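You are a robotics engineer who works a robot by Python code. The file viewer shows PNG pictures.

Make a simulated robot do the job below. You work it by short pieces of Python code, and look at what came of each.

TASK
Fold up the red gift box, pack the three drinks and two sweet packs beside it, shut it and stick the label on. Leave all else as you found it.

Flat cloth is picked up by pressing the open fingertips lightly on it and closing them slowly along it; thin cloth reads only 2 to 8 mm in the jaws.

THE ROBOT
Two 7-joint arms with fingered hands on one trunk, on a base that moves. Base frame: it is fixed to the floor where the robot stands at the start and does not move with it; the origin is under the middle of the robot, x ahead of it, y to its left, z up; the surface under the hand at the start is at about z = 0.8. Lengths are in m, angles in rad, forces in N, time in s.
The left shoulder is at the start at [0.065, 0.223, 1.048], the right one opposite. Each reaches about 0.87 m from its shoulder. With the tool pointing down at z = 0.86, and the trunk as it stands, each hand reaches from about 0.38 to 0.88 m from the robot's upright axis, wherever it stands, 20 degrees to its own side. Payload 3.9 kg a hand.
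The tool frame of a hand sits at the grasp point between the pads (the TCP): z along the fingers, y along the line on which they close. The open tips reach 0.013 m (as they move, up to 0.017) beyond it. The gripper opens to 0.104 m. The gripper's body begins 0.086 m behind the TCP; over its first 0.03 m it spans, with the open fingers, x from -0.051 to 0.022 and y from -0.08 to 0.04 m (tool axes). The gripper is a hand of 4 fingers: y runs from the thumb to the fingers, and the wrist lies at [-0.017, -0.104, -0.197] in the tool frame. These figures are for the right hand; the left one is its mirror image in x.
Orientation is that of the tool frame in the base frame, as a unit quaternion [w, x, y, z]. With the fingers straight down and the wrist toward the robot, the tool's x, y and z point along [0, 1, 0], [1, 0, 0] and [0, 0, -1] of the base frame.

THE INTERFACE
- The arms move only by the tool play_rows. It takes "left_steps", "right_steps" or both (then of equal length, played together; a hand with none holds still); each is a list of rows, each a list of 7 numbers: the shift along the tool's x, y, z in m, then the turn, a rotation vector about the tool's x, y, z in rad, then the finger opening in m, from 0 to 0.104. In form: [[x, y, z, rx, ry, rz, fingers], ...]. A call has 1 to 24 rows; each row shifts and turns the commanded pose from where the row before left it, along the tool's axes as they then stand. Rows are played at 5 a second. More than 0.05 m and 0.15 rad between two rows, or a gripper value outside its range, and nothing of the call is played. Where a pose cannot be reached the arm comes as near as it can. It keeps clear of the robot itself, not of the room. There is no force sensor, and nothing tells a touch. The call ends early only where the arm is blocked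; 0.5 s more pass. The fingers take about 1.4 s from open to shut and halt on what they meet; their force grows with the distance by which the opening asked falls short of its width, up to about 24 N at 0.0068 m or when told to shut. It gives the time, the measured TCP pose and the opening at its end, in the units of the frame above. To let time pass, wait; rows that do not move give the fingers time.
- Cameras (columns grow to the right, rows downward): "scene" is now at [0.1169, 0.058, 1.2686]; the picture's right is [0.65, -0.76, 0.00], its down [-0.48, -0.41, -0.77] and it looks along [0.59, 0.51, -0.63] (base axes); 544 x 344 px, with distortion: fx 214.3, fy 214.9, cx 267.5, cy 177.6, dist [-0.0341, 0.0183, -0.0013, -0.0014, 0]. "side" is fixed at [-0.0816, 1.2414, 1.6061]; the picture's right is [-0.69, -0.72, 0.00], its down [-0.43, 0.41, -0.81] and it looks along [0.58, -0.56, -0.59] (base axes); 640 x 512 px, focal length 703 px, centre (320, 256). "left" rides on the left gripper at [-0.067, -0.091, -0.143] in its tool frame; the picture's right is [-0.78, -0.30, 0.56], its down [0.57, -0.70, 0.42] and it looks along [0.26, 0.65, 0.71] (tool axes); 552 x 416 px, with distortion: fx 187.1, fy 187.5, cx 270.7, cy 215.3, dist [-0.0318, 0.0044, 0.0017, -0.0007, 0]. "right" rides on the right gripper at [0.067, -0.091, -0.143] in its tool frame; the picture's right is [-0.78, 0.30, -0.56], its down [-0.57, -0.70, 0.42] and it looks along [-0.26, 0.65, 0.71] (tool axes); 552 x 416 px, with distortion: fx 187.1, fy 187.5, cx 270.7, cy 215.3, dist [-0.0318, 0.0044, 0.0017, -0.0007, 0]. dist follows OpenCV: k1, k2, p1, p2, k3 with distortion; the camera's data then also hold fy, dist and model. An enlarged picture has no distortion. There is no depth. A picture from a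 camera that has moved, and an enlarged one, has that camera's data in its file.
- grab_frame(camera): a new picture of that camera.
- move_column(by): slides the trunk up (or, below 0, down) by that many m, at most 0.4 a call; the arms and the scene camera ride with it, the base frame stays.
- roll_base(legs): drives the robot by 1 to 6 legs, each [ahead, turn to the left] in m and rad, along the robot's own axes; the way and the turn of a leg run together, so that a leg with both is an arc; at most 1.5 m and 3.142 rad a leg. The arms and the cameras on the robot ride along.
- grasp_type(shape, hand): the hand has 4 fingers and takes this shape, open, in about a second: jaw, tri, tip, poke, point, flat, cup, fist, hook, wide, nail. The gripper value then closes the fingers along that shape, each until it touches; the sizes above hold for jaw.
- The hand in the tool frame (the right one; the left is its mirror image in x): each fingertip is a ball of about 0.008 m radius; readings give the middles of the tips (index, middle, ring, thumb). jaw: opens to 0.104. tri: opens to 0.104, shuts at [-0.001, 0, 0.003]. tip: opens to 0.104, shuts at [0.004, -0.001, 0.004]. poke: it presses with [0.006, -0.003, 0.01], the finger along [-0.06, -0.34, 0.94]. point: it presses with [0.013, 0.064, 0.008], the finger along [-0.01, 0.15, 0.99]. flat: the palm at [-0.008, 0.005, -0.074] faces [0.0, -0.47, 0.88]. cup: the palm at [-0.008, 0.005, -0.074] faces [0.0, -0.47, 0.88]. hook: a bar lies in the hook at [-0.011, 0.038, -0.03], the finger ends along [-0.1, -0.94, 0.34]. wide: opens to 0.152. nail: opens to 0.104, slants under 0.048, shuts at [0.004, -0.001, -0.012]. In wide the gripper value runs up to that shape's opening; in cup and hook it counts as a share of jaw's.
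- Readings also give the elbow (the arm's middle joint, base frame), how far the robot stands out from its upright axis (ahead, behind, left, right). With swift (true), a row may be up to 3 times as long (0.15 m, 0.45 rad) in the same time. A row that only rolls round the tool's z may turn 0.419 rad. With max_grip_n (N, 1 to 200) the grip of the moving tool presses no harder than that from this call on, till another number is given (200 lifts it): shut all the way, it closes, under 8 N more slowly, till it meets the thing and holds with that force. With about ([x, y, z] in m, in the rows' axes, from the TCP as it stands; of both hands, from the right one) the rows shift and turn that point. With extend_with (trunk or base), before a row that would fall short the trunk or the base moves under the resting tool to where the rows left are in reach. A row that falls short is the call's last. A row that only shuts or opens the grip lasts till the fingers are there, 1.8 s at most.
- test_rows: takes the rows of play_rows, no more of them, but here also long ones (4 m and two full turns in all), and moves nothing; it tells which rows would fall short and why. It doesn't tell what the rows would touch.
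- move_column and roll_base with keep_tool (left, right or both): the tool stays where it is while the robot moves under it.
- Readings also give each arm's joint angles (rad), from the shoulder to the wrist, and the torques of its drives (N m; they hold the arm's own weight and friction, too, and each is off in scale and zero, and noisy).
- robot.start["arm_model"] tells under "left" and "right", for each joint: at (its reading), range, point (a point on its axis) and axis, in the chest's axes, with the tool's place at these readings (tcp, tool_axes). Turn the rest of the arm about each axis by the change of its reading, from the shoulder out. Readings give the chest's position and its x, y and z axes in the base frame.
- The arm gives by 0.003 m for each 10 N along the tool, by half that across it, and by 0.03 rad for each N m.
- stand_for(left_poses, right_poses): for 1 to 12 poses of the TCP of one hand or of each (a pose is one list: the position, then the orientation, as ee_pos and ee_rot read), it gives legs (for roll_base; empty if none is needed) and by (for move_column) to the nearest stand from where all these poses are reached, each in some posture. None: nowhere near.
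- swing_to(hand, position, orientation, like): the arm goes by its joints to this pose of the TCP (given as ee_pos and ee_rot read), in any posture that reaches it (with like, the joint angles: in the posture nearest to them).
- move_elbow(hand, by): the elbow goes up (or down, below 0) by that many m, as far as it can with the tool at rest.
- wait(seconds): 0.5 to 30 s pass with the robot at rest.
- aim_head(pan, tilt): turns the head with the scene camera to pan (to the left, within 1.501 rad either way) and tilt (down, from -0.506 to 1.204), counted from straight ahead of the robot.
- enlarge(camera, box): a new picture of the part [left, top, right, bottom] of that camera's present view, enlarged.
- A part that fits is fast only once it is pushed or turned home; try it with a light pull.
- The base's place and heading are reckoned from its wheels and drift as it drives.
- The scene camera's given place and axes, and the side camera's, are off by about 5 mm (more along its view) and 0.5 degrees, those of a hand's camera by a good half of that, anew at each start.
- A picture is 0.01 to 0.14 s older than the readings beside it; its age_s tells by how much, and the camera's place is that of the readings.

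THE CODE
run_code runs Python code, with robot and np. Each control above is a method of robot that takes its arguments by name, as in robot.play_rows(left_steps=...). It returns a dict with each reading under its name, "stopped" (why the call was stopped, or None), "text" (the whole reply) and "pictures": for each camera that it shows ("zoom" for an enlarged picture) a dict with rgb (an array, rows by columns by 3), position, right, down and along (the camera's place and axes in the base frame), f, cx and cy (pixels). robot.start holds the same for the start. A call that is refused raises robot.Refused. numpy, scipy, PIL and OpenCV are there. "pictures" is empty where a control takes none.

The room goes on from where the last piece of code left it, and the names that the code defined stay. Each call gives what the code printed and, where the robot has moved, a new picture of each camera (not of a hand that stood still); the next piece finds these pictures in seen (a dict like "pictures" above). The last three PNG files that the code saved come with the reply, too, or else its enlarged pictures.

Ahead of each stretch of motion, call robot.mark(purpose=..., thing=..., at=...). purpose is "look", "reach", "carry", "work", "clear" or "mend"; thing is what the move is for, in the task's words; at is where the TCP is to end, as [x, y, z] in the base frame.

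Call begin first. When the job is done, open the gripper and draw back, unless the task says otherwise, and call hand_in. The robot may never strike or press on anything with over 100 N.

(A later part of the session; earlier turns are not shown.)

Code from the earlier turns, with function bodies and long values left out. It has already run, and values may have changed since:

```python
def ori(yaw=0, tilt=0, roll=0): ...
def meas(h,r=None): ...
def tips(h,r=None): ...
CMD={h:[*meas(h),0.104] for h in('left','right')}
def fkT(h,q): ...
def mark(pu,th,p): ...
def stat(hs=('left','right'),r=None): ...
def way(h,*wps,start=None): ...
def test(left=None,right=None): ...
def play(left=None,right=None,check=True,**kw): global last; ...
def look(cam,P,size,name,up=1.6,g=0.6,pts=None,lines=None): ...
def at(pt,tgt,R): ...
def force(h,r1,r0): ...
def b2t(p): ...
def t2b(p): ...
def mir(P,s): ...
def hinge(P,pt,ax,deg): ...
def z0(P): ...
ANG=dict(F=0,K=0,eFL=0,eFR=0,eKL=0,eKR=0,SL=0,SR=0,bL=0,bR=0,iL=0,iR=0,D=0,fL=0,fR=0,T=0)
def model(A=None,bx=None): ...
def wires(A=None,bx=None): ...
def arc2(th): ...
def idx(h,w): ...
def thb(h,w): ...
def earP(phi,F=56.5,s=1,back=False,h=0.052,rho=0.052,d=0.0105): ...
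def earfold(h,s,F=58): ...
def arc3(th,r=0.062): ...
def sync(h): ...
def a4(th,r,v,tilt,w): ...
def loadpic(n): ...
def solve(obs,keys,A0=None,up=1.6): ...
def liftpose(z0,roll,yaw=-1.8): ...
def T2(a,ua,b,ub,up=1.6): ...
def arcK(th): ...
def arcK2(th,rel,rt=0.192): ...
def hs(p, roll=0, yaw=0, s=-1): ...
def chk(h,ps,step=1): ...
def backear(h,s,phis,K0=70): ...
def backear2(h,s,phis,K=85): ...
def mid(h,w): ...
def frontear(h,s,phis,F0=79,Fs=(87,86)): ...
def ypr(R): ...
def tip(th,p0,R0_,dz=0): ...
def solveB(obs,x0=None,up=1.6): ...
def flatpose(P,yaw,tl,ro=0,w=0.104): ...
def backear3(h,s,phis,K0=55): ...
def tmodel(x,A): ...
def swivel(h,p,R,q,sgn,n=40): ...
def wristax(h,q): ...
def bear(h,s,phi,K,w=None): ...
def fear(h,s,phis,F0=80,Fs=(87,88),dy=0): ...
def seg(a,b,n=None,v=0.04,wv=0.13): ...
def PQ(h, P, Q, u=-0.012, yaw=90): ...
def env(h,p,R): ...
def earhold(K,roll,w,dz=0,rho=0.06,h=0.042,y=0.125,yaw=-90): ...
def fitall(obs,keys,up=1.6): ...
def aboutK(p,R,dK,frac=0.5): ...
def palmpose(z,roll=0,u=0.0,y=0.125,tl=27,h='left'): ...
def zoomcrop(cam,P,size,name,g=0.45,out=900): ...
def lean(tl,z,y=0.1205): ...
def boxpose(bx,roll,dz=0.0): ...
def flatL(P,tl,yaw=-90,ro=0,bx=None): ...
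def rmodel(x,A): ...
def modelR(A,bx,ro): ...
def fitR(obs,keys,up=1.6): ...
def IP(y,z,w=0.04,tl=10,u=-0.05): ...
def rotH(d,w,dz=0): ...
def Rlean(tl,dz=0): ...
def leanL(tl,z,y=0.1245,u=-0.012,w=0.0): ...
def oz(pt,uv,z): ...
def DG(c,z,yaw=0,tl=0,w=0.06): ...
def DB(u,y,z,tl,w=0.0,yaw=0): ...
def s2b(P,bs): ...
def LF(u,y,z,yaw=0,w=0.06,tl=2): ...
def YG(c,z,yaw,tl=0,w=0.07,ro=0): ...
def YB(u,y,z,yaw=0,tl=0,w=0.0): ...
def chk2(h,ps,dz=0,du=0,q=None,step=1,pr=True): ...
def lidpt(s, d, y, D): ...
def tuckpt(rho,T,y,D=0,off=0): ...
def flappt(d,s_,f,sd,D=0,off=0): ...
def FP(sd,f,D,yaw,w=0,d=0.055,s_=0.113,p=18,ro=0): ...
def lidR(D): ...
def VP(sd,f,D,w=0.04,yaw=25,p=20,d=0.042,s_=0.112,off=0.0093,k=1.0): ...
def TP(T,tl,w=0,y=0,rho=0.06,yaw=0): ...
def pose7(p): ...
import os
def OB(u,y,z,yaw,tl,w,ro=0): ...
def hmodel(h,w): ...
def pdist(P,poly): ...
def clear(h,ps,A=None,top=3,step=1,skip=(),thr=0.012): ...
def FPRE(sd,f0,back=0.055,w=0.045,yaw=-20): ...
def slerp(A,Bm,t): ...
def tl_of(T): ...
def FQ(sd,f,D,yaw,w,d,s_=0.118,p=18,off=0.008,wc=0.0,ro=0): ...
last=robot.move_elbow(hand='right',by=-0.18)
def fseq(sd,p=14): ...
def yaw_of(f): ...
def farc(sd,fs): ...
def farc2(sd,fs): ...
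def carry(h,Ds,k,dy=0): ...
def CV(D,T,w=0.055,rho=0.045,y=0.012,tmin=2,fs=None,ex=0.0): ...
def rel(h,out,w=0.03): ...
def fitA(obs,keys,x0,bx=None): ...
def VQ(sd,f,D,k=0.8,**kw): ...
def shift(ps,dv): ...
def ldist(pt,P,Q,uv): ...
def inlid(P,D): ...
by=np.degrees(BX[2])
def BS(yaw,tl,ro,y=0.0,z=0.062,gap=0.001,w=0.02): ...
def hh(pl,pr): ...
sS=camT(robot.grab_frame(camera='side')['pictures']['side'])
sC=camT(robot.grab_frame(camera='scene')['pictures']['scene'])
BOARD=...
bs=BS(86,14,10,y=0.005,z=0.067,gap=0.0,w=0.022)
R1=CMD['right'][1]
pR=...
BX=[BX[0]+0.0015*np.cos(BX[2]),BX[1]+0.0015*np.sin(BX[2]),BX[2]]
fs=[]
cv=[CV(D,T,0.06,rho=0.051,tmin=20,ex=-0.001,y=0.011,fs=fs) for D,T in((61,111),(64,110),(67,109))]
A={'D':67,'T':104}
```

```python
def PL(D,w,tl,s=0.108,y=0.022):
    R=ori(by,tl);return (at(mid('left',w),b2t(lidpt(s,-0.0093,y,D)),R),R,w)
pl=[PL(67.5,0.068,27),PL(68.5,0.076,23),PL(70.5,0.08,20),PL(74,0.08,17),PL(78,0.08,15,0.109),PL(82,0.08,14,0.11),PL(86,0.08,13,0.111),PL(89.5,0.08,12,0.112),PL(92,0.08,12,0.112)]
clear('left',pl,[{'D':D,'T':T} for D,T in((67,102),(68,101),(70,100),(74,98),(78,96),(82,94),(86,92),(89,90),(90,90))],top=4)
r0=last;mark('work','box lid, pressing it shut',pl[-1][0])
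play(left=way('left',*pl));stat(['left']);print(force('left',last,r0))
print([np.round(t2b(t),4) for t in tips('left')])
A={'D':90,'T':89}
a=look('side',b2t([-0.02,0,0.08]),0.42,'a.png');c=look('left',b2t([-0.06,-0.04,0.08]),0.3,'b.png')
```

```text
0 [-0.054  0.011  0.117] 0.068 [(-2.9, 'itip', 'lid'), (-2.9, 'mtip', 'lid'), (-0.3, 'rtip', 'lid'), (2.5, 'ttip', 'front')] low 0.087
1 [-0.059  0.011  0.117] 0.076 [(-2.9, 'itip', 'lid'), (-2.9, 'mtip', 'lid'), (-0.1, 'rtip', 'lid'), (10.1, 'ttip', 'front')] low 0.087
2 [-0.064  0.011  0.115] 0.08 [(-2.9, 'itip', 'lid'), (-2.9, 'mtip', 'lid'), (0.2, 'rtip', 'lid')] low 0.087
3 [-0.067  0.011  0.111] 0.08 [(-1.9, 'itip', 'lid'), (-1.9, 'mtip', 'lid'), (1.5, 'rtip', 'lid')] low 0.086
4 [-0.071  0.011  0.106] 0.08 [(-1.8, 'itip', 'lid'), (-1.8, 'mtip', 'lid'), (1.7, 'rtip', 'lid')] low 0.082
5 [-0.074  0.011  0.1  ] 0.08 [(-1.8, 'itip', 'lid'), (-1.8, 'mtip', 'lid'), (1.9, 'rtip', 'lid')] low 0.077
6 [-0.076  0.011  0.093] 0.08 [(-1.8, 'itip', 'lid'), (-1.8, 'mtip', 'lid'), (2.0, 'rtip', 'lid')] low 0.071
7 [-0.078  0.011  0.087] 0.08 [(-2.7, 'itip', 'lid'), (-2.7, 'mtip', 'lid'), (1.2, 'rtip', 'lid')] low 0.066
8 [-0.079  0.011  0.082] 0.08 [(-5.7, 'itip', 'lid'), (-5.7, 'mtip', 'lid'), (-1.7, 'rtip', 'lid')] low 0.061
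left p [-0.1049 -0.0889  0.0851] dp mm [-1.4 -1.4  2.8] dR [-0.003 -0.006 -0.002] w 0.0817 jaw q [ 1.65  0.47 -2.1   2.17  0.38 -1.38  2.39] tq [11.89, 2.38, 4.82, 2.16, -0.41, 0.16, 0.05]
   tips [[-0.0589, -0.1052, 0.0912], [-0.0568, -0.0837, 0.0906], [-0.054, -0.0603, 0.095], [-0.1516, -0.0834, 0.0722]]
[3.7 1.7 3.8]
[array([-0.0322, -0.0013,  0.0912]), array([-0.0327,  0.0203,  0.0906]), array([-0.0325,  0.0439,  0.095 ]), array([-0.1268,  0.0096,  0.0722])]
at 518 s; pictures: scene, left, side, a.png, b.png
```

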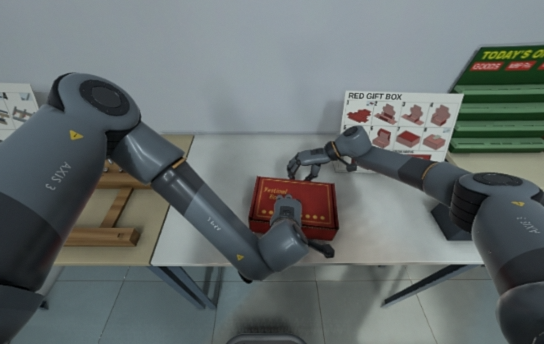

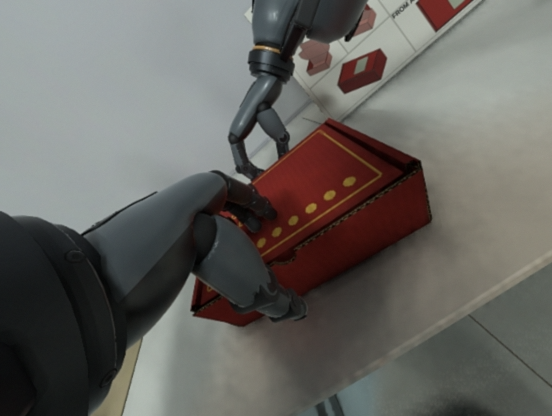

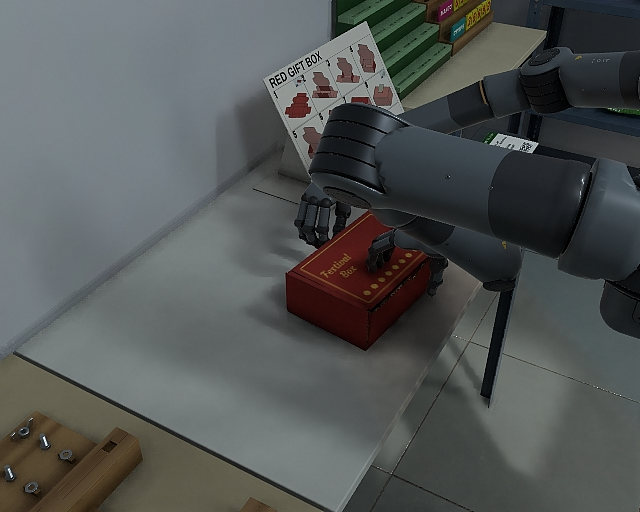

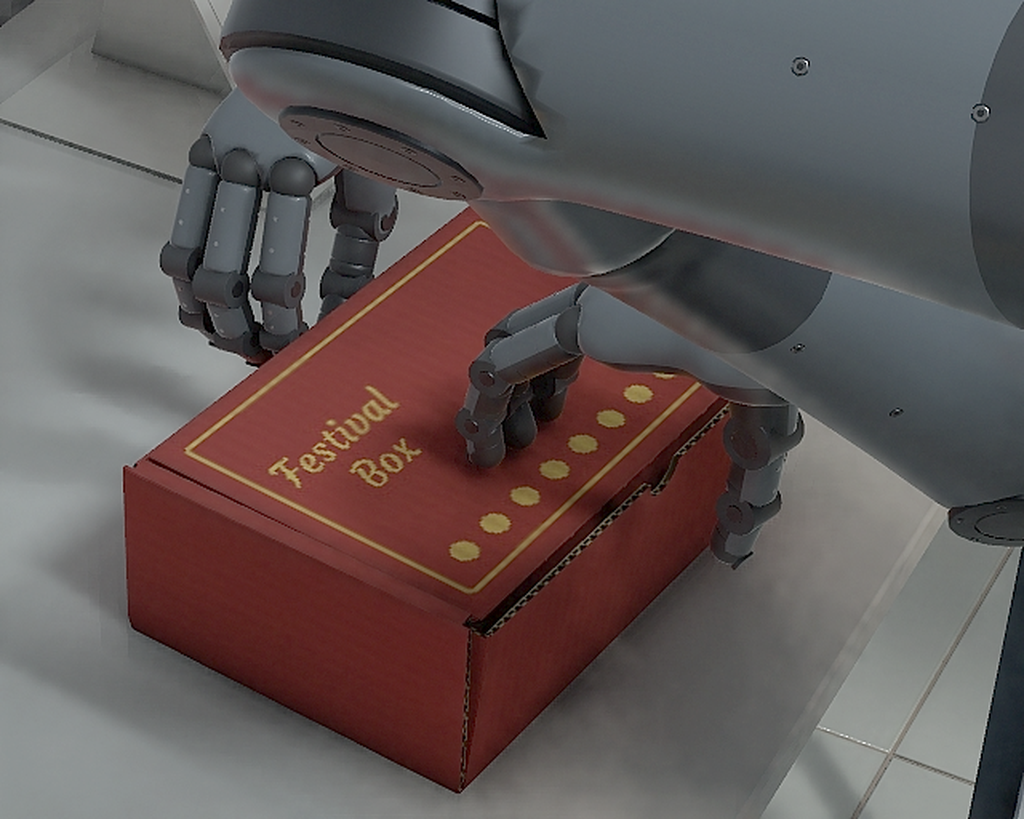

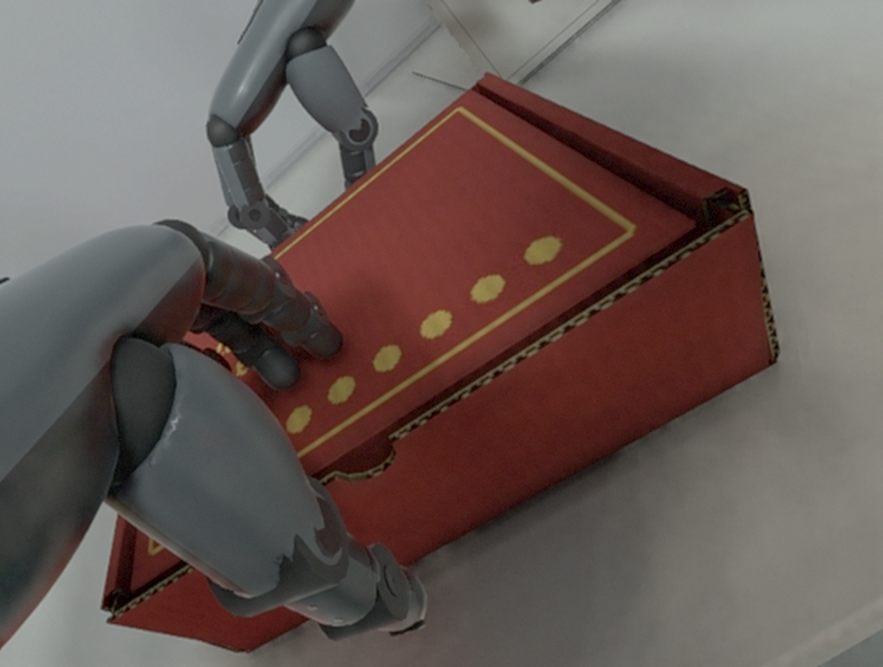

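```python
LP=np.array([-0.105,-0.647,0.077])
z1=zoomcrop('scene',LP,0.2,'a.png',g=0.6);z2=zoomcrop('side',LP,0.2,'b.png',g=0.6);os.remove('tmp.png')
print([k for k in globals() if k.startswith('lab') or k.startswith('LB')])
```

```text
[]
at 518 s; pictures: a.png, b.png
```

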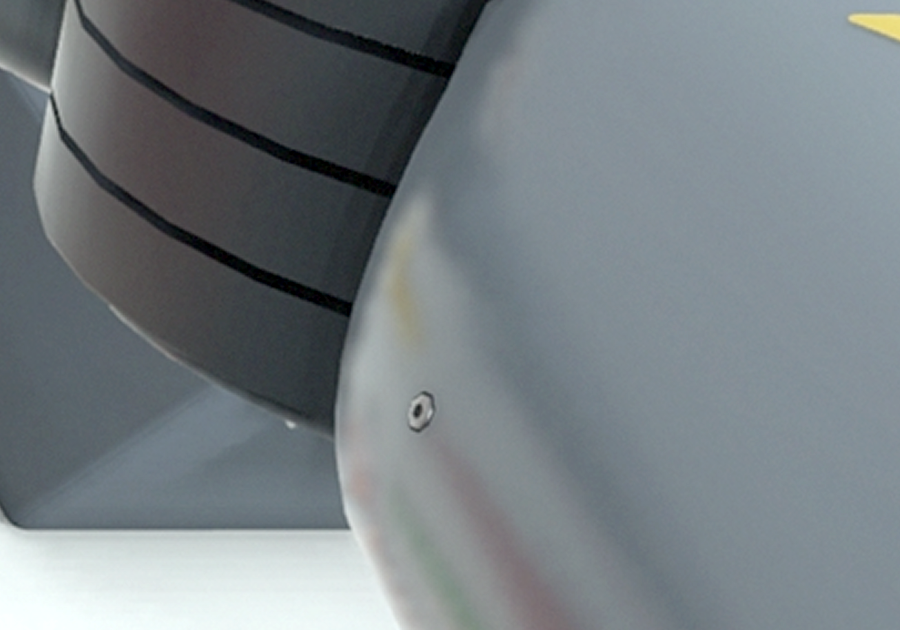

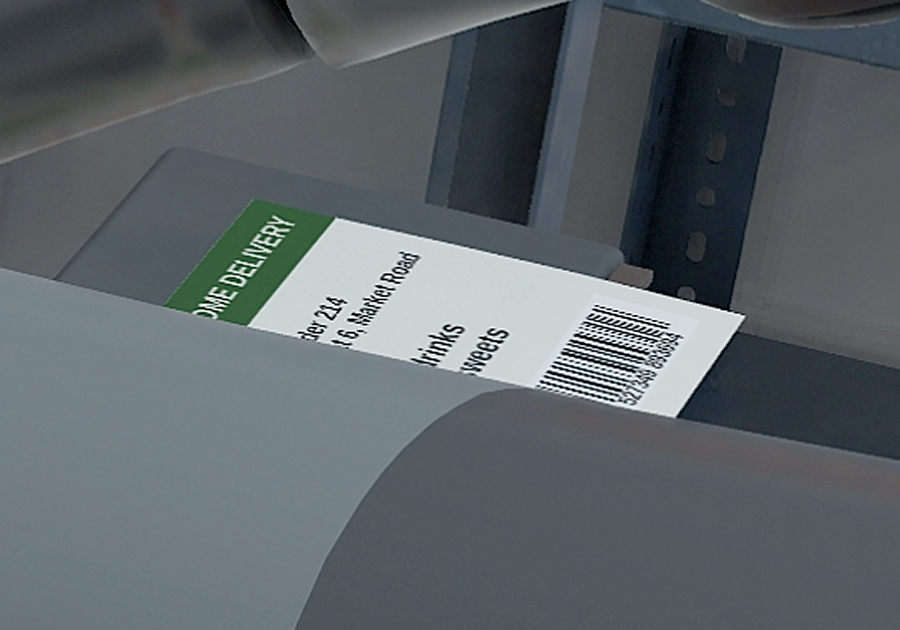

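```python
ANG.update(D=90.5,T=89)
Rg=ori(0,64);G=np.array([-0.149,-0.640,0.077]);preG=(G-0.055*Rg[:,2]*[1,1,0.3]+[0,0,0.0],Rg,0.04);R1=CMD['right'][1]
pR=way('right',shift(CMD['right'],[0.008,-0.015,0.035]),(np.array([0.02,-0.33,0.15]),slerp(R1,Rg,0.25),0.03),(np.array([-0.13,-0.49,0.16]),slerp(R1,Rg,0.65),0.04),(np.array([-0.2,-0.6,0.11]),slerp(R1,Rg,0.93),0.04),preG)
plc=[(G,Rg,0),(G+[-0.04,0,0.04],Rg,0),(np.array([-0.15,-0.4,0.15]),Rg,0),(b2t([-0.045,-0.013,0.13]),ori(by,58),0),(b2t([-0.045,-0.013,0.104]),ori(by,52),0)]
print(len(pR));test(right=pR);test(right=pR[::2]+way('right',*plc,start=pR[-1])[::2]);q,o=chk2('right',pR,step=3);chk2('right',way('right',*plc,start=pR[-1]),q=q,step=3)
clear('right',pR[:10],top=2,step=2)
R1=CMD['left'][1];wl=(b2t([0.02,0.13,0.135]),ori(by-70,8),0.03)
pL=way('left',shift(CMD['left'],[0,0.005,0.03]),(b2t([-0.04,0.06,0.135]),slerp(R1,wl[1],0.35),0.05),wl)
test(left=pL);_=chk2('left',pL,step=3);clear('left',pL,top=2,step=2)
```

```text
18
right every row is in reach
right fingertips at the last pose, as now bent (base frame): [[0.566, -0.041, 0.898], [0.571, -0.06, 0.897], [0.574, -0.08, 0.9], [0.551, -0.054, 0.863]]
right every row is in reach
right fingertips at the last pose, as now bent (base frame): [[0.536, 0.496, 0.943], [0.539, 0.478, 0.942], [0.539, 0.457, 0.945], [0.516, 0.485, 0.91]]
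[ 0.074 -0.149  0.1  ] [ 1.07  0.85 -1.42  0.94 -0.53  1.08  1.59] e 0.0 mg 0.91 3 elb [-0.22 -0.4   0.36] wr [ 0.1  -0.3   0.26]
[ 0.042 -0.257  0.13 ] [ 0.8   1.26 -1.2   1.33 -0.44  0.91  1.49] e 0.0 mg 1.1 5 elb [-0.31 -0.49  0.38] wr [ 0.01 -0.42  0.28]
[-0.005 -0.357  0.152] [ 0.33  1.57 -0.9   1.6  -0.05  0.76  1.15] e 0.0 mg 0.91 3 elb [-0.41 -0.53  0.41] wr [-0.09 -0.52  0.28]
[-0.08  -0.437  0.157] [-0.34  1.97 -0.63  1.93  0.96  0.9   0.3 ] e 0.0 mg 0.58 3 elb [-0.45 -0.52  0.52] wr [-0.23 -0.58  0.25]
[-0.148 -0.518  0.148] [-0.21  1.99 -1.07  1.94  1.28  1.28  0.04] e 0.0 mg 0.57 3 elb [-0.46 -0.52  0.52] wr [-0.34 -0.61  0.2 ]
[-0.2  -0.6   0.11] [-0.26  1.74 -1.16  1.71  1.46  1.55  0.02] e 0.0 mg 0.46 5 elb [-0.48 -0.53  0.45] wr [-0.42 -0.64  0.12]
[-0.198 -0.64   0.084] [-0.29  1.56 -1.05  1.5   1.48  1.53  0.09] e 0.0 mg 0.48 5 elb [-0.49 -0.53  0.4 ] wr [-0.42 -0.66  0.08]
[-0.174 -0.64   0.081] [-0.28  1.53 -0.99  1.47  1.46  1.46  0.1 ] e 0.0 mg 0.55 5 elb [-0.49 -0.53  0.39] wr [-0.4  -0.66  0.07]
[-0.189 -0.64   0.117] [-0.4   1.67 -0.93  1.61  1.52  1.51  0.09] e 0.0 mg 0.5 5 elb [-0.49 -0.53  0.43] wr [-0.41 -0.66  0.11]
[-0.172 -0.537  0.131] [-0.34  1.8  -0.99  2.01  1.61  1.53 -0.2 ] e 0.0 mg 0.48 5 elb [-0.48 -0.53  0.47] wr [-0.39 -0.55  0.12]
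[-0.156 -0.434  0.145] [-0.26  1.81 -1.    2.3   1.68  1.5  -0.5 ] e 0.0 mg 0.21 3 elb [-0.47 -0.53  0.47] wr [-0.38 -0.45  0.14]
[-0.131 -0.329  0.145] [-0.25  1.59 -0.87  2.47  1.78  1.36 -0.88] e 0.0 mg 0.04 3 elb [-0.48 -0.53  0.41] wr [-0.35 -0.34  0.14]
[-0.102 -0.222  0.138] [-0.24  1.11 -0.79  2.48  1.85  1.17 -1.35] e 0.0 mg 0.04 3 elb [-0.5  -0.49  0.28] wr [-0.33 -0.22  0.14]
[-0.073 -0.115  0.13 ] [-0.16  0.61 -0.85  2.33  1.83  1.09 -1.72] e 0.0 mg 0.18 3 elb [-0.5  -0.39  0.18] wr [-0.3  -0.11  0.15]
[-0.073 -0.115  0.104] [-0.19  0.58 -0.8   2.31  1.95  1.05 -1.78] e 0.0 mg 0.2 3 elb [-0.51 -0.39  0.17] wr [-0.29 -0.11  0.14]
0 [ 0.105 -0.029  0.1  ] 0.022 [] low 0.083
2 [ 0.092 -0.104  0.12 ] 0.025 [] low 0.102
4 [ 0.079 -0.178  0.14 ] 0.028 [] low 0.12
6 [ 0.05  -0.245  0.152] 0.032 [] low 0.129
8 [ 0.007 -0.304  0.155] 0.035 [] low 0.129
9 [-0.015 -0.333  0.157] 0.037 [] low 0.129
left every row is in reach
left fingertips at the last pose, as now bent (base frame): [[0.577, 0.59, 0.938], [0.596, 0.602, 0.938], [0.616, 0.613, 0.942], [0.539, 0.679, 0.926]]
[-0.103 -0.083  0.112] [ 1.45  0.6  -1.91  2.22  0.32 -1.48  2.16] e 0.0 mg 0.29 3 elb [-0.17  0.26  0.42] wr [-0.24 -0.05  0.28]
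[-0.07  -0.053  0.129] [ 1.11  0.89 -1.61  2.25  0.17 -1.14  1.56] e 0.0 mg 0.26 3 elb [-0.22  0.36  0.37] wr [-0.19  0.02  0.3 ]
[-0.04  -0.025  0.135] [ 1.06  1.06 -1.48  2.2   0.42 -0.72  1.08] e 0.0 mg 0.31 3 elb [-0.25  0.4   0.38] wr [-0.13  0.08  0.31]
[-0.011  0.001  0.135] [ 1.26  1.13 -1.57  2.08  1.12 -0.41  0.32] e 0.0 mg 0.43 3 elb [-0.24  0.4   0.43] wr [-0.06  0.13  0.31]
[0.008 0.019 0.135] [ 1.22  1.09 -1.38  1.9   1.8  -0.58 -0.48] e 0.0 mg 0.61 3 elb [-0.24  0.39  0.42] wr [-0.01  0.15  0.32]
0 [-0.079  0.016  0.112] 0.08 [] low 0.091
2 [-0.059  0.038  0.124] 0.065 [] low 0.104
4 [-0.04   0.06   0.135] 0.05 [] low 0.117
6 [-0.023  0.08   0.135] 0.044 [] low 0.118
8 [-0.006  0.1    0.135] 0.039 [] low 0.119
10 [0.011 0.12  0.135] 0.033 [] low 0.12
11 [0.02  0.13  0.135] 0.03 [] low 0.12
at 518 s; pictures: scene, side
```

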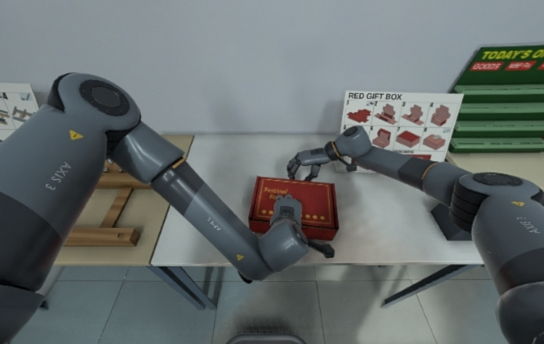

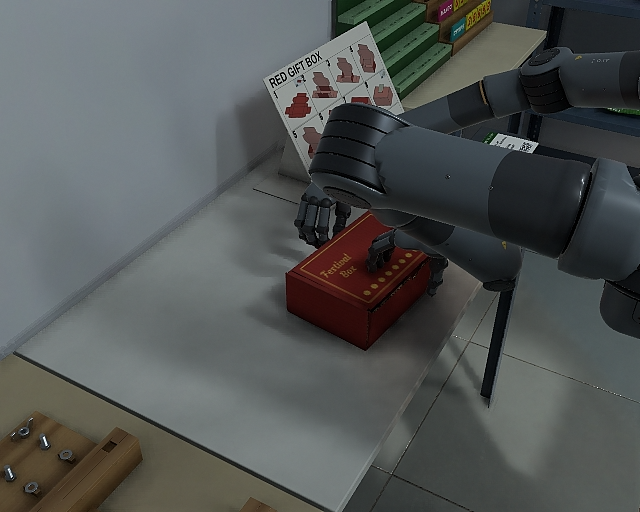

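```python
mark('reach','label',G)
play(left=pL,right=pR);stat()
a=look('side',b2t([0,0,0.06]),0.4,'a.png');z1=zoomcrop('right',[-0.13,-0.647,0.077],0.16,'b.png',g=0.6);z2=zoomcrop('side',LP,0.2,'c.png',g=0.6);os.remove('tmp.png')
```

```text
left p [0.007  0.0192 0.1372] dp mm [-1.2 -0.   2.2] dR [-0.007  0.001  0.001] w 0.0314 jaw q [ 1.57  1.04 -2.04  1.67 -0.21  0.4   1.61] tq [17.81, 4.77, 7.83, -0.48, 0.53, -0.01, 0.07]
   tips [[0.0039, -0.0053, 0.1366], [0.0229, -0.0014, 0.137], [0.0419, 0.004, 0.14], [0.0016, 0.0417, 0.1308]]
right p [-0.2004 -0.6407  0.0811] dp mm [-2.  -0.7 -3.1] dR [-0.     0.     0.004] w 0.0382 jaw q [-0.27  1.55 -1.08  1.48  1.48  1.54  0.1 ] tq [1.64, 16.14, 3.27, -1.79, 0.1, 1.08, -0.07]
   tips [[-0.1846, -0.6317, 0.1035], [-0.1842, -0.6514, 0.1047], [-0.1872, -0.6725, 0.1057], [-0.2104, -0.6409, 0.054]]
at 523 s; pictures: scene, right, left, side, a.png, b.png, c.png
```

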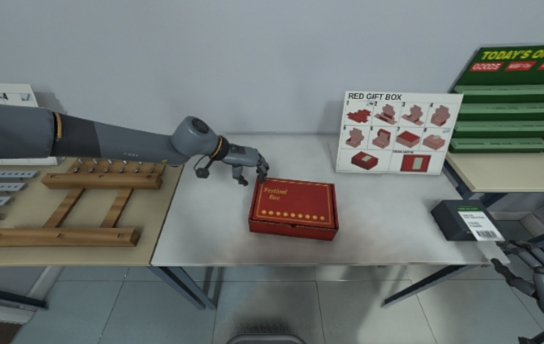

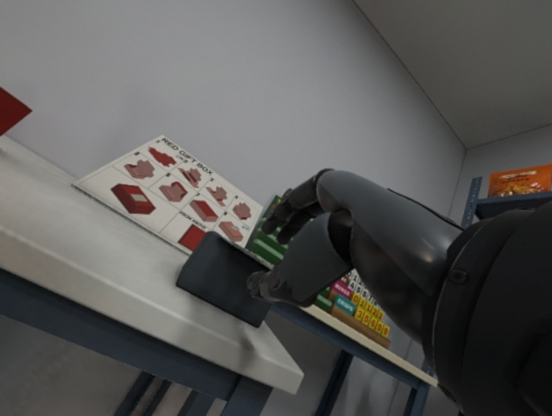

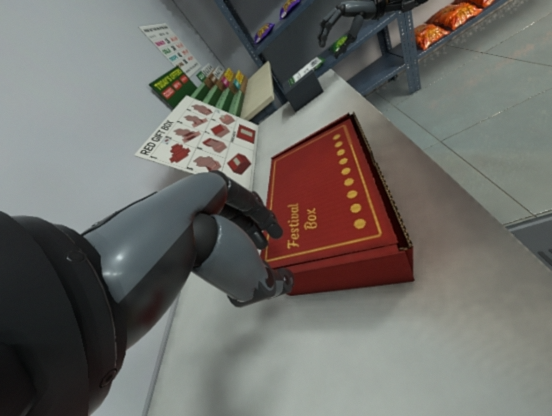

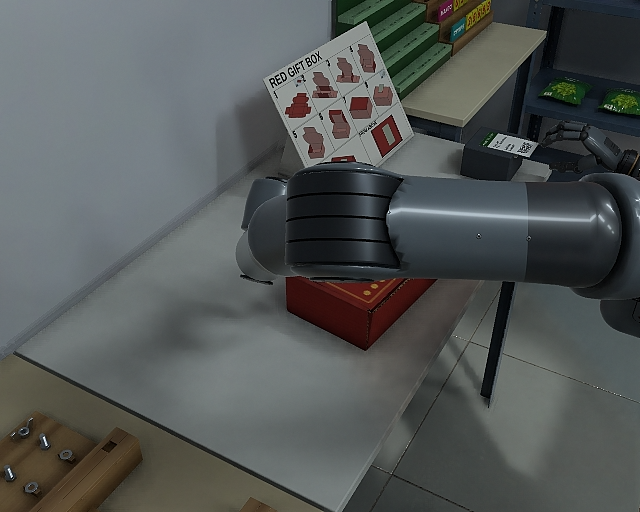

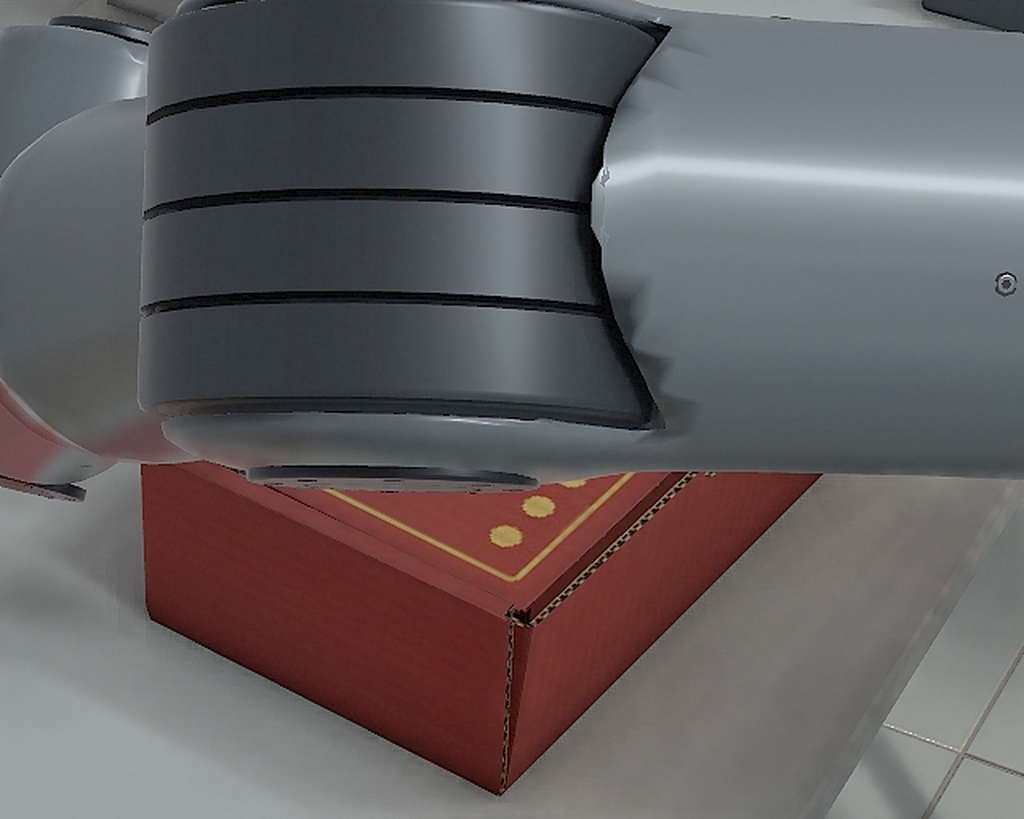

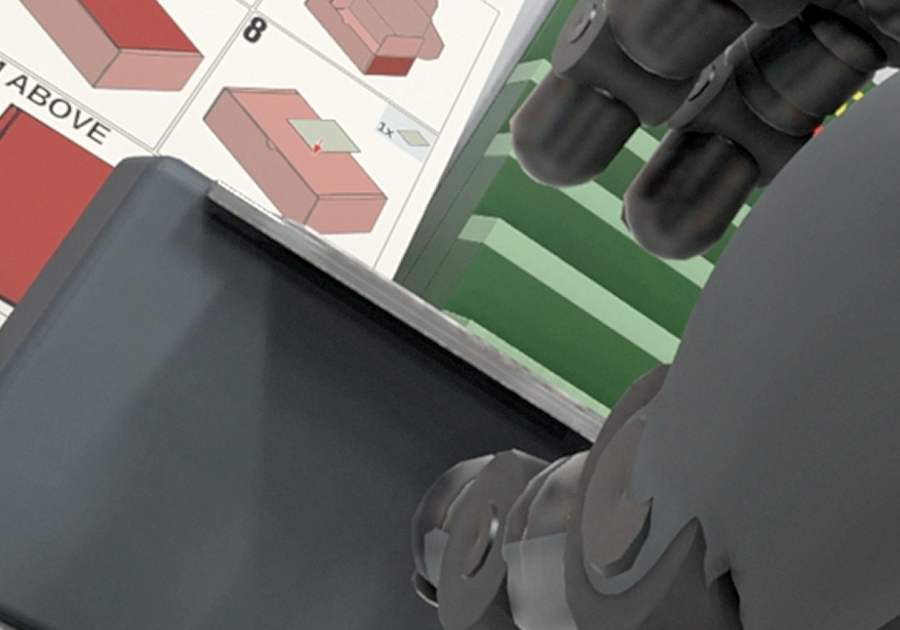

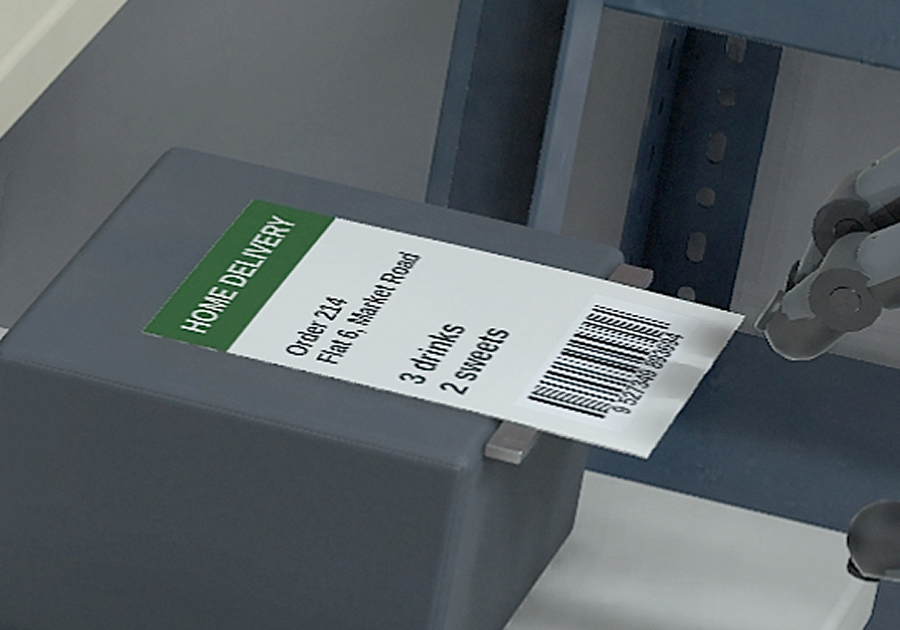

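```python
print(z1['position'])
print('lip near-left top',T2(z1,(217,182),z2,(522,450)),'bottom',T2(z1,(208,198),z2,(520,463)))
z3=zoomcrop('scene',LP,0.2,'a.png',g=0.6);z4=zoomcrop('right',[-0.14,-0.625,0.07],0.07,'b.png',g=0.8);z5=zoomcrop('left',LP,0.2,'c.png',g=0.7);os.remove('tmp.png')
for z in(0.066,0.07,0.074,0.078):print(z,[oz(z2,uv,z)[:2].tolist() for uv in((649,457),(745,315),(254,199),(142,333))])
```

```text
[-0.3677 -0.5746  0.0638]
lip near-left top (array([-0.1365, -0.5991,  0.074 ]), 0.0002) bottom (array([-0.1366, -0.5992,  0.071 ]), 0.0003)
0.066 [[-0.1581, -0.6247], [-0.1575, -0.7018], [-0.0422, -0.7031], [-0.0425, -0.6257]]
0.07 [[-0.1597, -0.617], [-0.159, -0.6937], [-0.0444, -0.695], [-0.0447, -0.618]]
0.074 [[-0.1612, -0.6093], [-0.1606, -0.6855], [-0.0466, -0.6868], [-0.0469, -0.6103]]
0.078 [[-0.1628, -0.6016], [-0.1622, -0.6774], [-0.0488, -0.6787], [-0.049, -0.6025]]
at 523 s; pictures: a.png, b.png, c.png
```

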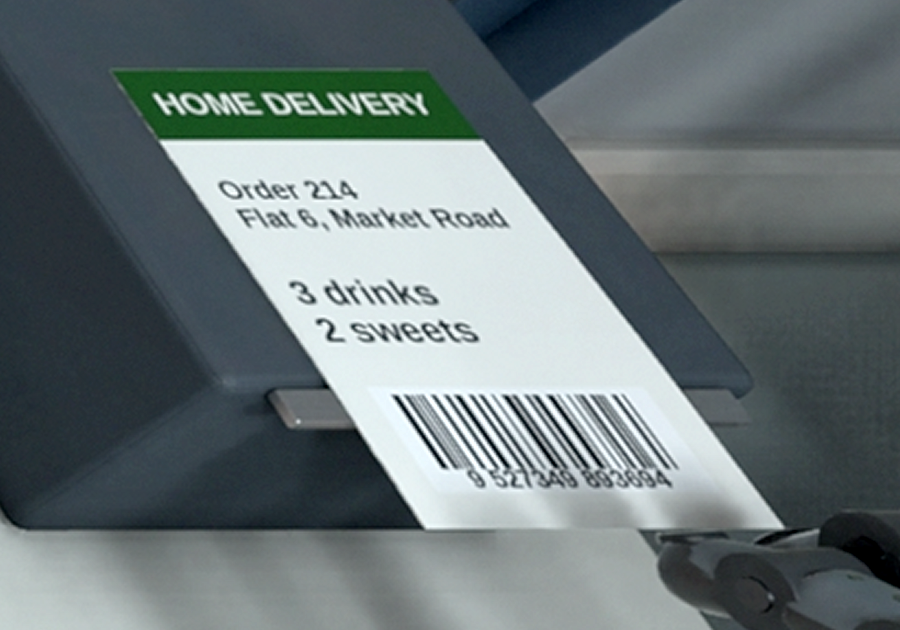

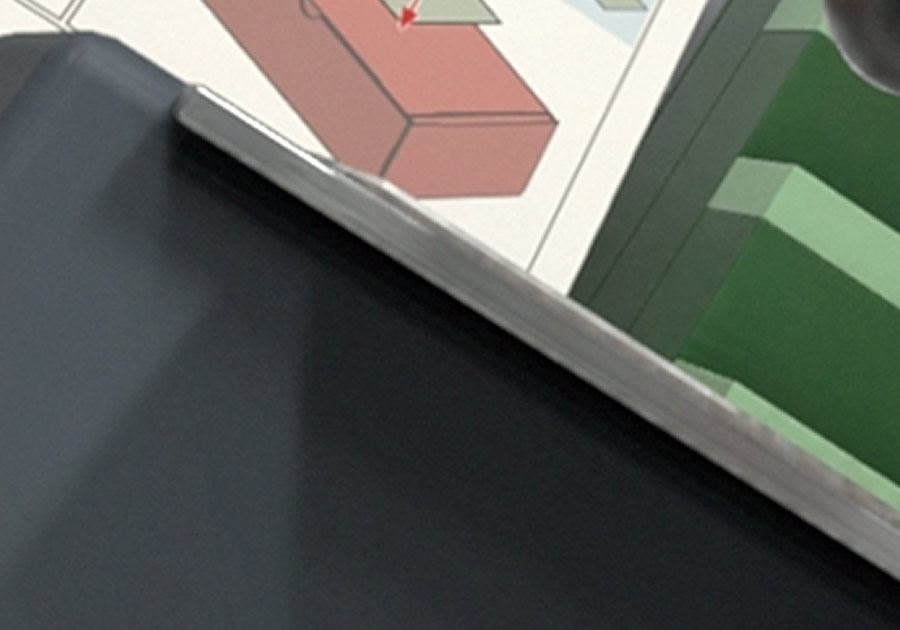

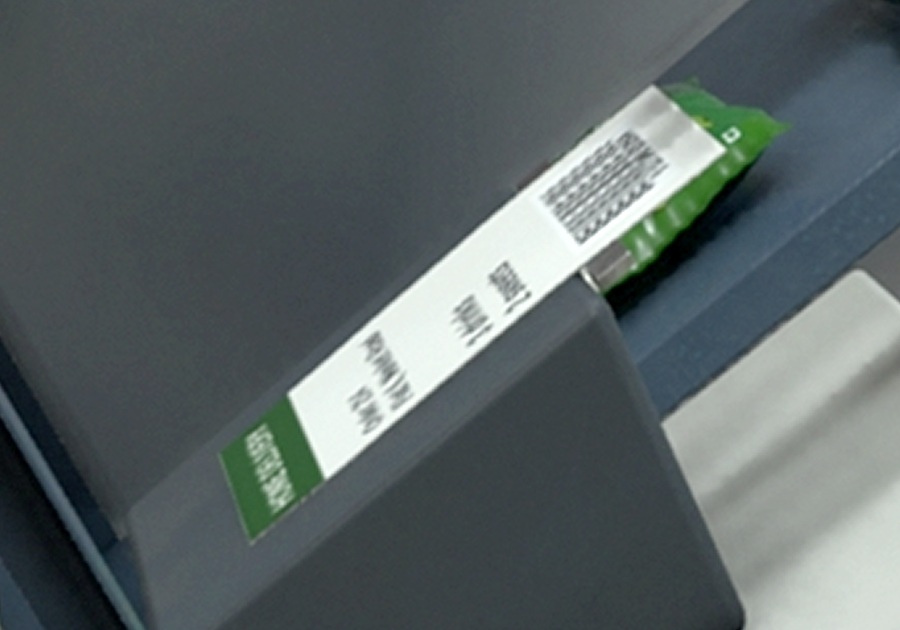

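```python
Rg=ori(0,66);G=np.array([-0.1475,-0.6455,0.0785])
play(right=way('right',(G+[-0.012,0,0.001],Rg,0.028,2),(G,Rg,0.024,2)));stat(['right'])
z2=zoomcrop('side',LP+[-0.03,0,0],0.2,'c.png',g=0.6);z4=zoomcrop('right',[-0.148,-0.64,0.074],0.1,'b.png',g=0.7);os.remove('tmp.png')
```

```text
right p [-0.1466 -0.6469  0.0773] dp mm [ 0.9 -1.4 -1.2] dR [0.001 0.003 0.008] w 0.022 jaw q [-0.17  1.46 -1.04  1.37  1.45  1.44  0.13] tq [2.49, 16.37, 4.54, -1.15, 0.01, 1.1, -0.05]
   tips [[-0.1355, -0.6392, 0.0921], [-0.1352, -0.658, 0.0928], [-0.1384, -0.6789, 0.096], [-0.1515, -0.6475, 0.0622]]
at 524 s; pictures: scene, right, side, c.png, b.png
```

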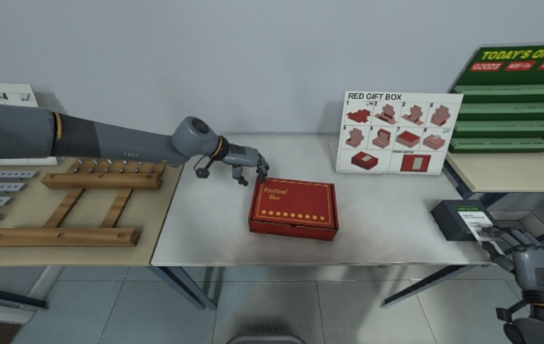

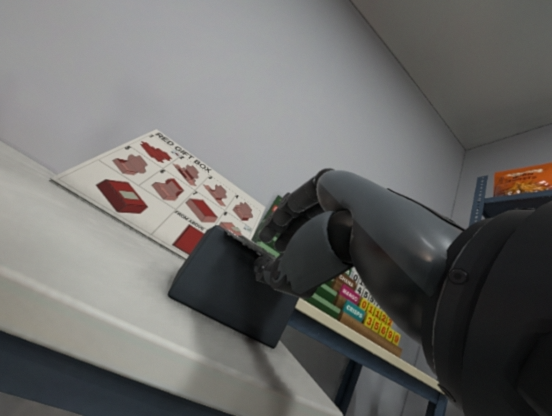

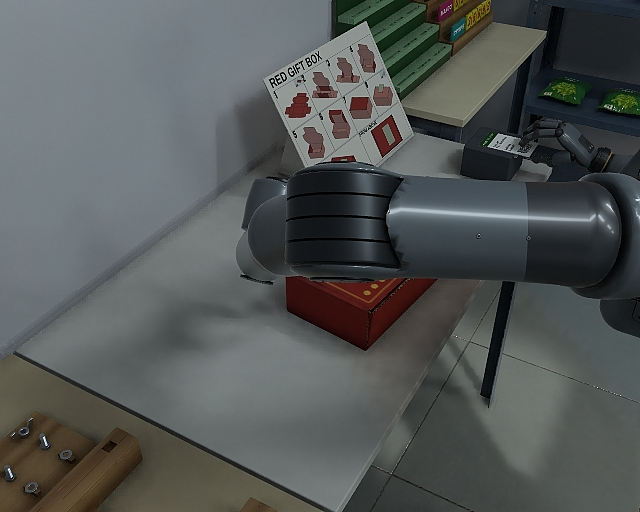

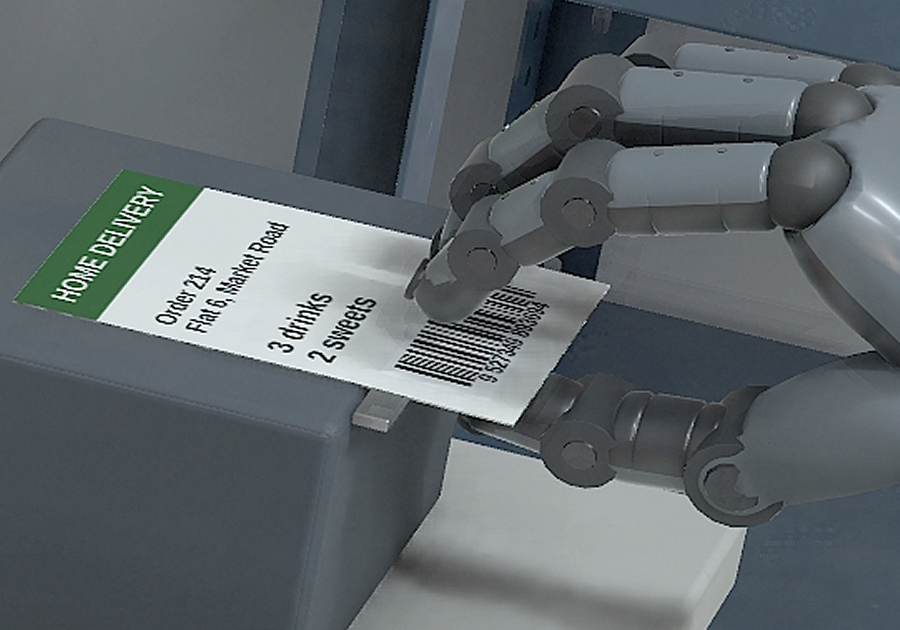

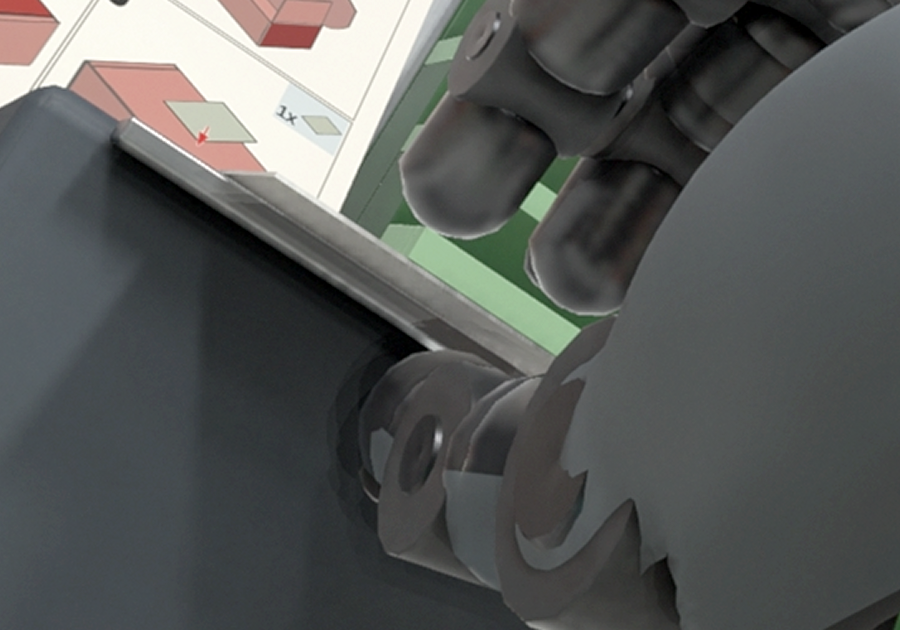

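```python
G2=G+[-0.001,0,-0.0005]
r0=last
play(right=[(G2,Rg,0.024)]+[(G2,Rg,0.0)],max_grip_n=12);stat(['right']);print(force('right',last,r0));r1=last
z2=zoomcrop('side',LP+[-0.03,0,0],0.2,'b.png',g=0.6)
mark('carry','label',b2t([-0.045,-0.02,0.105]))
play(right=way('right',(G2+[-0.012,0,0.005],Rg,0,3)));stat(['right']);print(force('right',last,r1))
z2=zoomcrop('side',LP+[-0.03,0,0],0.2,'c.png',g=0.6);os.remove('tmp.png')
```

```text
right p [-0.1471 -0.6456  0.0769] dp mm [ 1.4 -0.1 -1.1] dR [-0.002 -0.001  0.007] w 0.0015 jaw q [-0.17  1.46 -1.04  1.36  1.44  1.44  0.13] tq [1.99, 13.98, 3.29, -1.4, -0.19, 0.38, -0.01]
   tips [[-0.1403, -0.6376, 0.0826], [-0.1393, -0.6555, 0.0825], [-0.1435, -0.676, 0.0824], [-0.1483, -0.6459, 0.0677]]
[-0.6 -0.2  3.7]
right p [-0.1638 -0.6458  0.0817] dp mm [-3.3 -0.3 -1.3] dR [-0.001 -0.001  0.004] w 0.0 jaw q [-0.2   1.49 -1.04  1.4   1.45  1.47  0.13] tq [3.07, 15.51, 3.9, -1.23, 0.04, 0.4, 0.02]
   tips [[-0.1582, -0.6388, 0.0848], [-0.1581, -0.6566, 0.0864], [-0.1611, -0.6756, 0.0861], [-0.1647, -0.6454, 0.0731]]
[-2.   1.  -0.7]
at 527 s; pictures: scene, right, side, b.png, c.png
```

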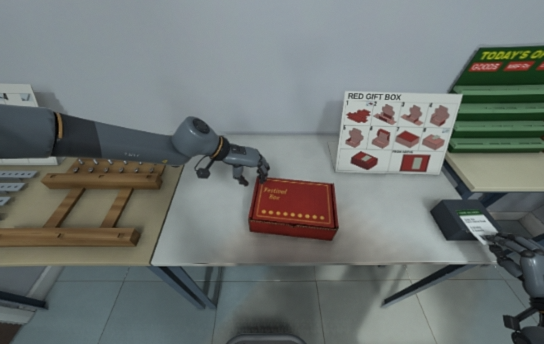

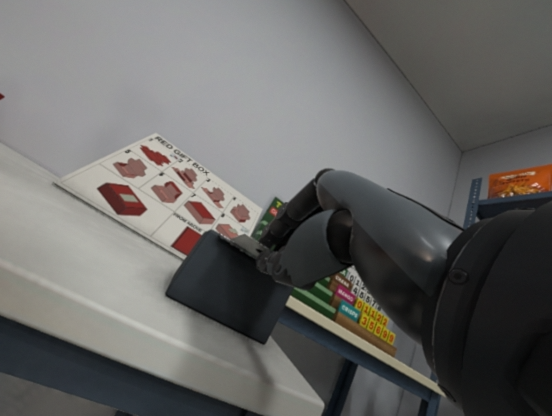

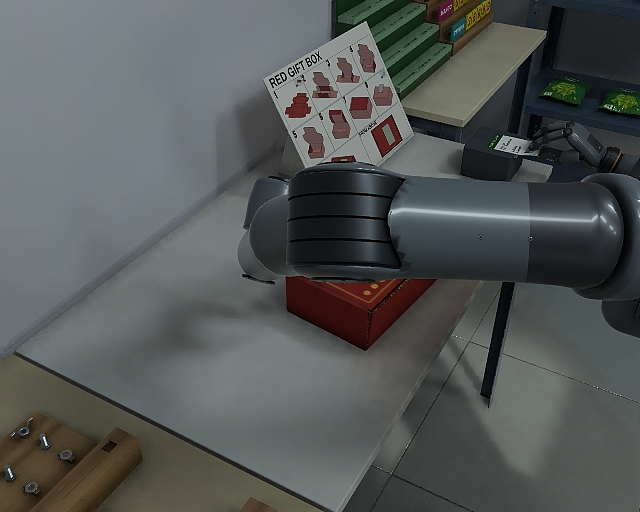

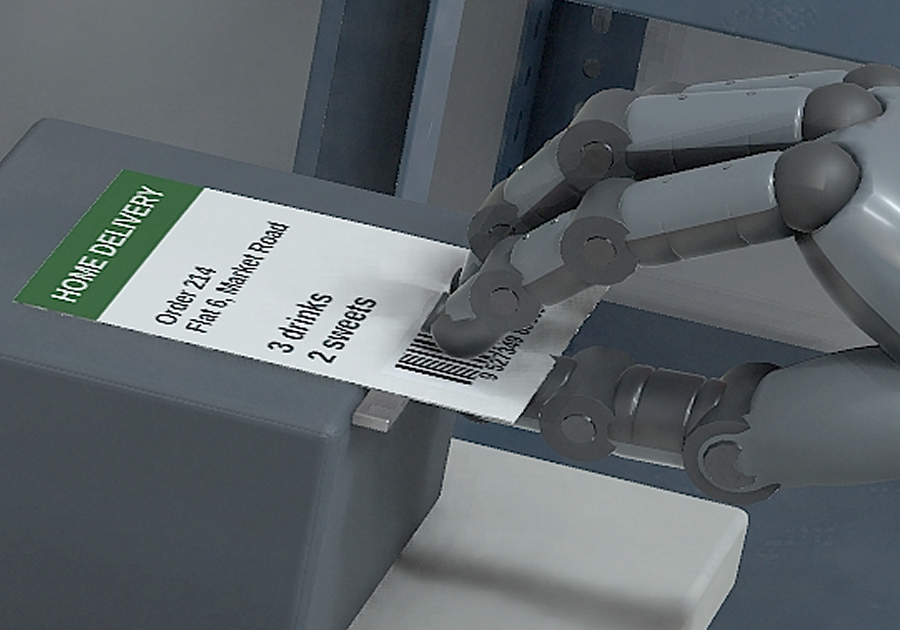

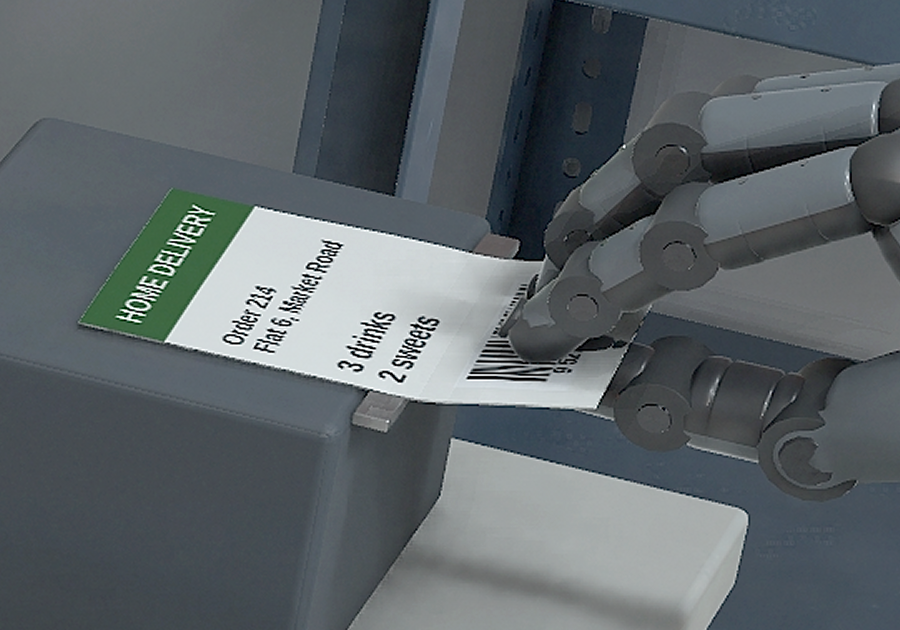

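```python
pR=way('right',(np.array([-0.185,-0.645,0.115]),ori(0,68),0,2),(np.array([-0.19,-0.62,0.16]),ori(0,72),0),(np.array([-0.16,-0.50,0.165]),ori(-2,72),0))
test(right=pR);chk2('right',pR,step=2)
play(right=pR);stat(['right'])
P=meas('right')[0]+[0.04,0,-0.02]
z2=zoomcrop('side',P,0.22,'a.png',g=0.6);z5=zoomcrop('left',P,0.22,'b.png',g=0.7);z3=zoomcrop('scene',P,0.22,'c.png',g=0.7);os.remove('tmp.png')
```

```text
right every row is in reach
right fingertips at the last pose, as now bent (base frame): [[0.556, 0.101, 0.967], [0.56, 0.083, 0.968], [0.562, 0.064, 0.968], [0.552, 0.092, 0.955]]
[-0.173 -0.645  0.099] [-0.29  1.54 -0.98  1.47  1.47  1.5   0.11] e 0.0 mg 0.5 5 elb [-0.49 -0.53  0.39] wr [-0.39 -0.66  0.08]
[-0.188 -0.633  0.138] [-0.41  1.66 -0.91  1.63  1.52  1.6   0.07] e 0.0 mg 0.41 5 elb [-0.49 -0.53  0.43] wr [-0.41 -0.65  0.11]
[-0.182 -0.59   0.161] [-0.41  1.77 -0.93  1.84  1.58  1.67 -0.06] e 0.0 mg 0.34 5 elb [-0.48 -0.53  0.46] wr [-0.4  -0.61  0.12]
[-0.168 -0.53   0.164] [-0.36  1.81 -0.95  2.05  1.62  1.65 -0.24] e 0.0 mg 0.36 5 elb [-0.48 -0.53  0.47] wr [-0.39 -0.54  0.13]
[-0.16  -0.5    0.165] [-0.33  1.8  -0.95  2.13  1.63  1.64 -0.34] e 0.0 mg 0.37 5 elb [-0.48 -0.53  0.47] wr [-0.38 -0.51  0.13]
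right p [-0.1605 -0.4991  0.163 ] dp mm [-0.5  0.9 -2. ] dR [0.002 0.005 0.002] w 0.0 jaw q [-0.34  1.79 -0.94  2.12  1.63  1.63 -0.34] tq [2.23, 11.57, 3.99, 0.83, -0.51, 1.0, -0.02]
   tips [[-0.1547, -0.4922, 0.1658], [-0.1552, -0.5098, 0.1676], [-0.1615, -0.5292, 0.1665], [-0.1611, -0.4994, 0.1562]]
at 529 s; pictures: scene, right, side, a.png, b.png, c.png
```

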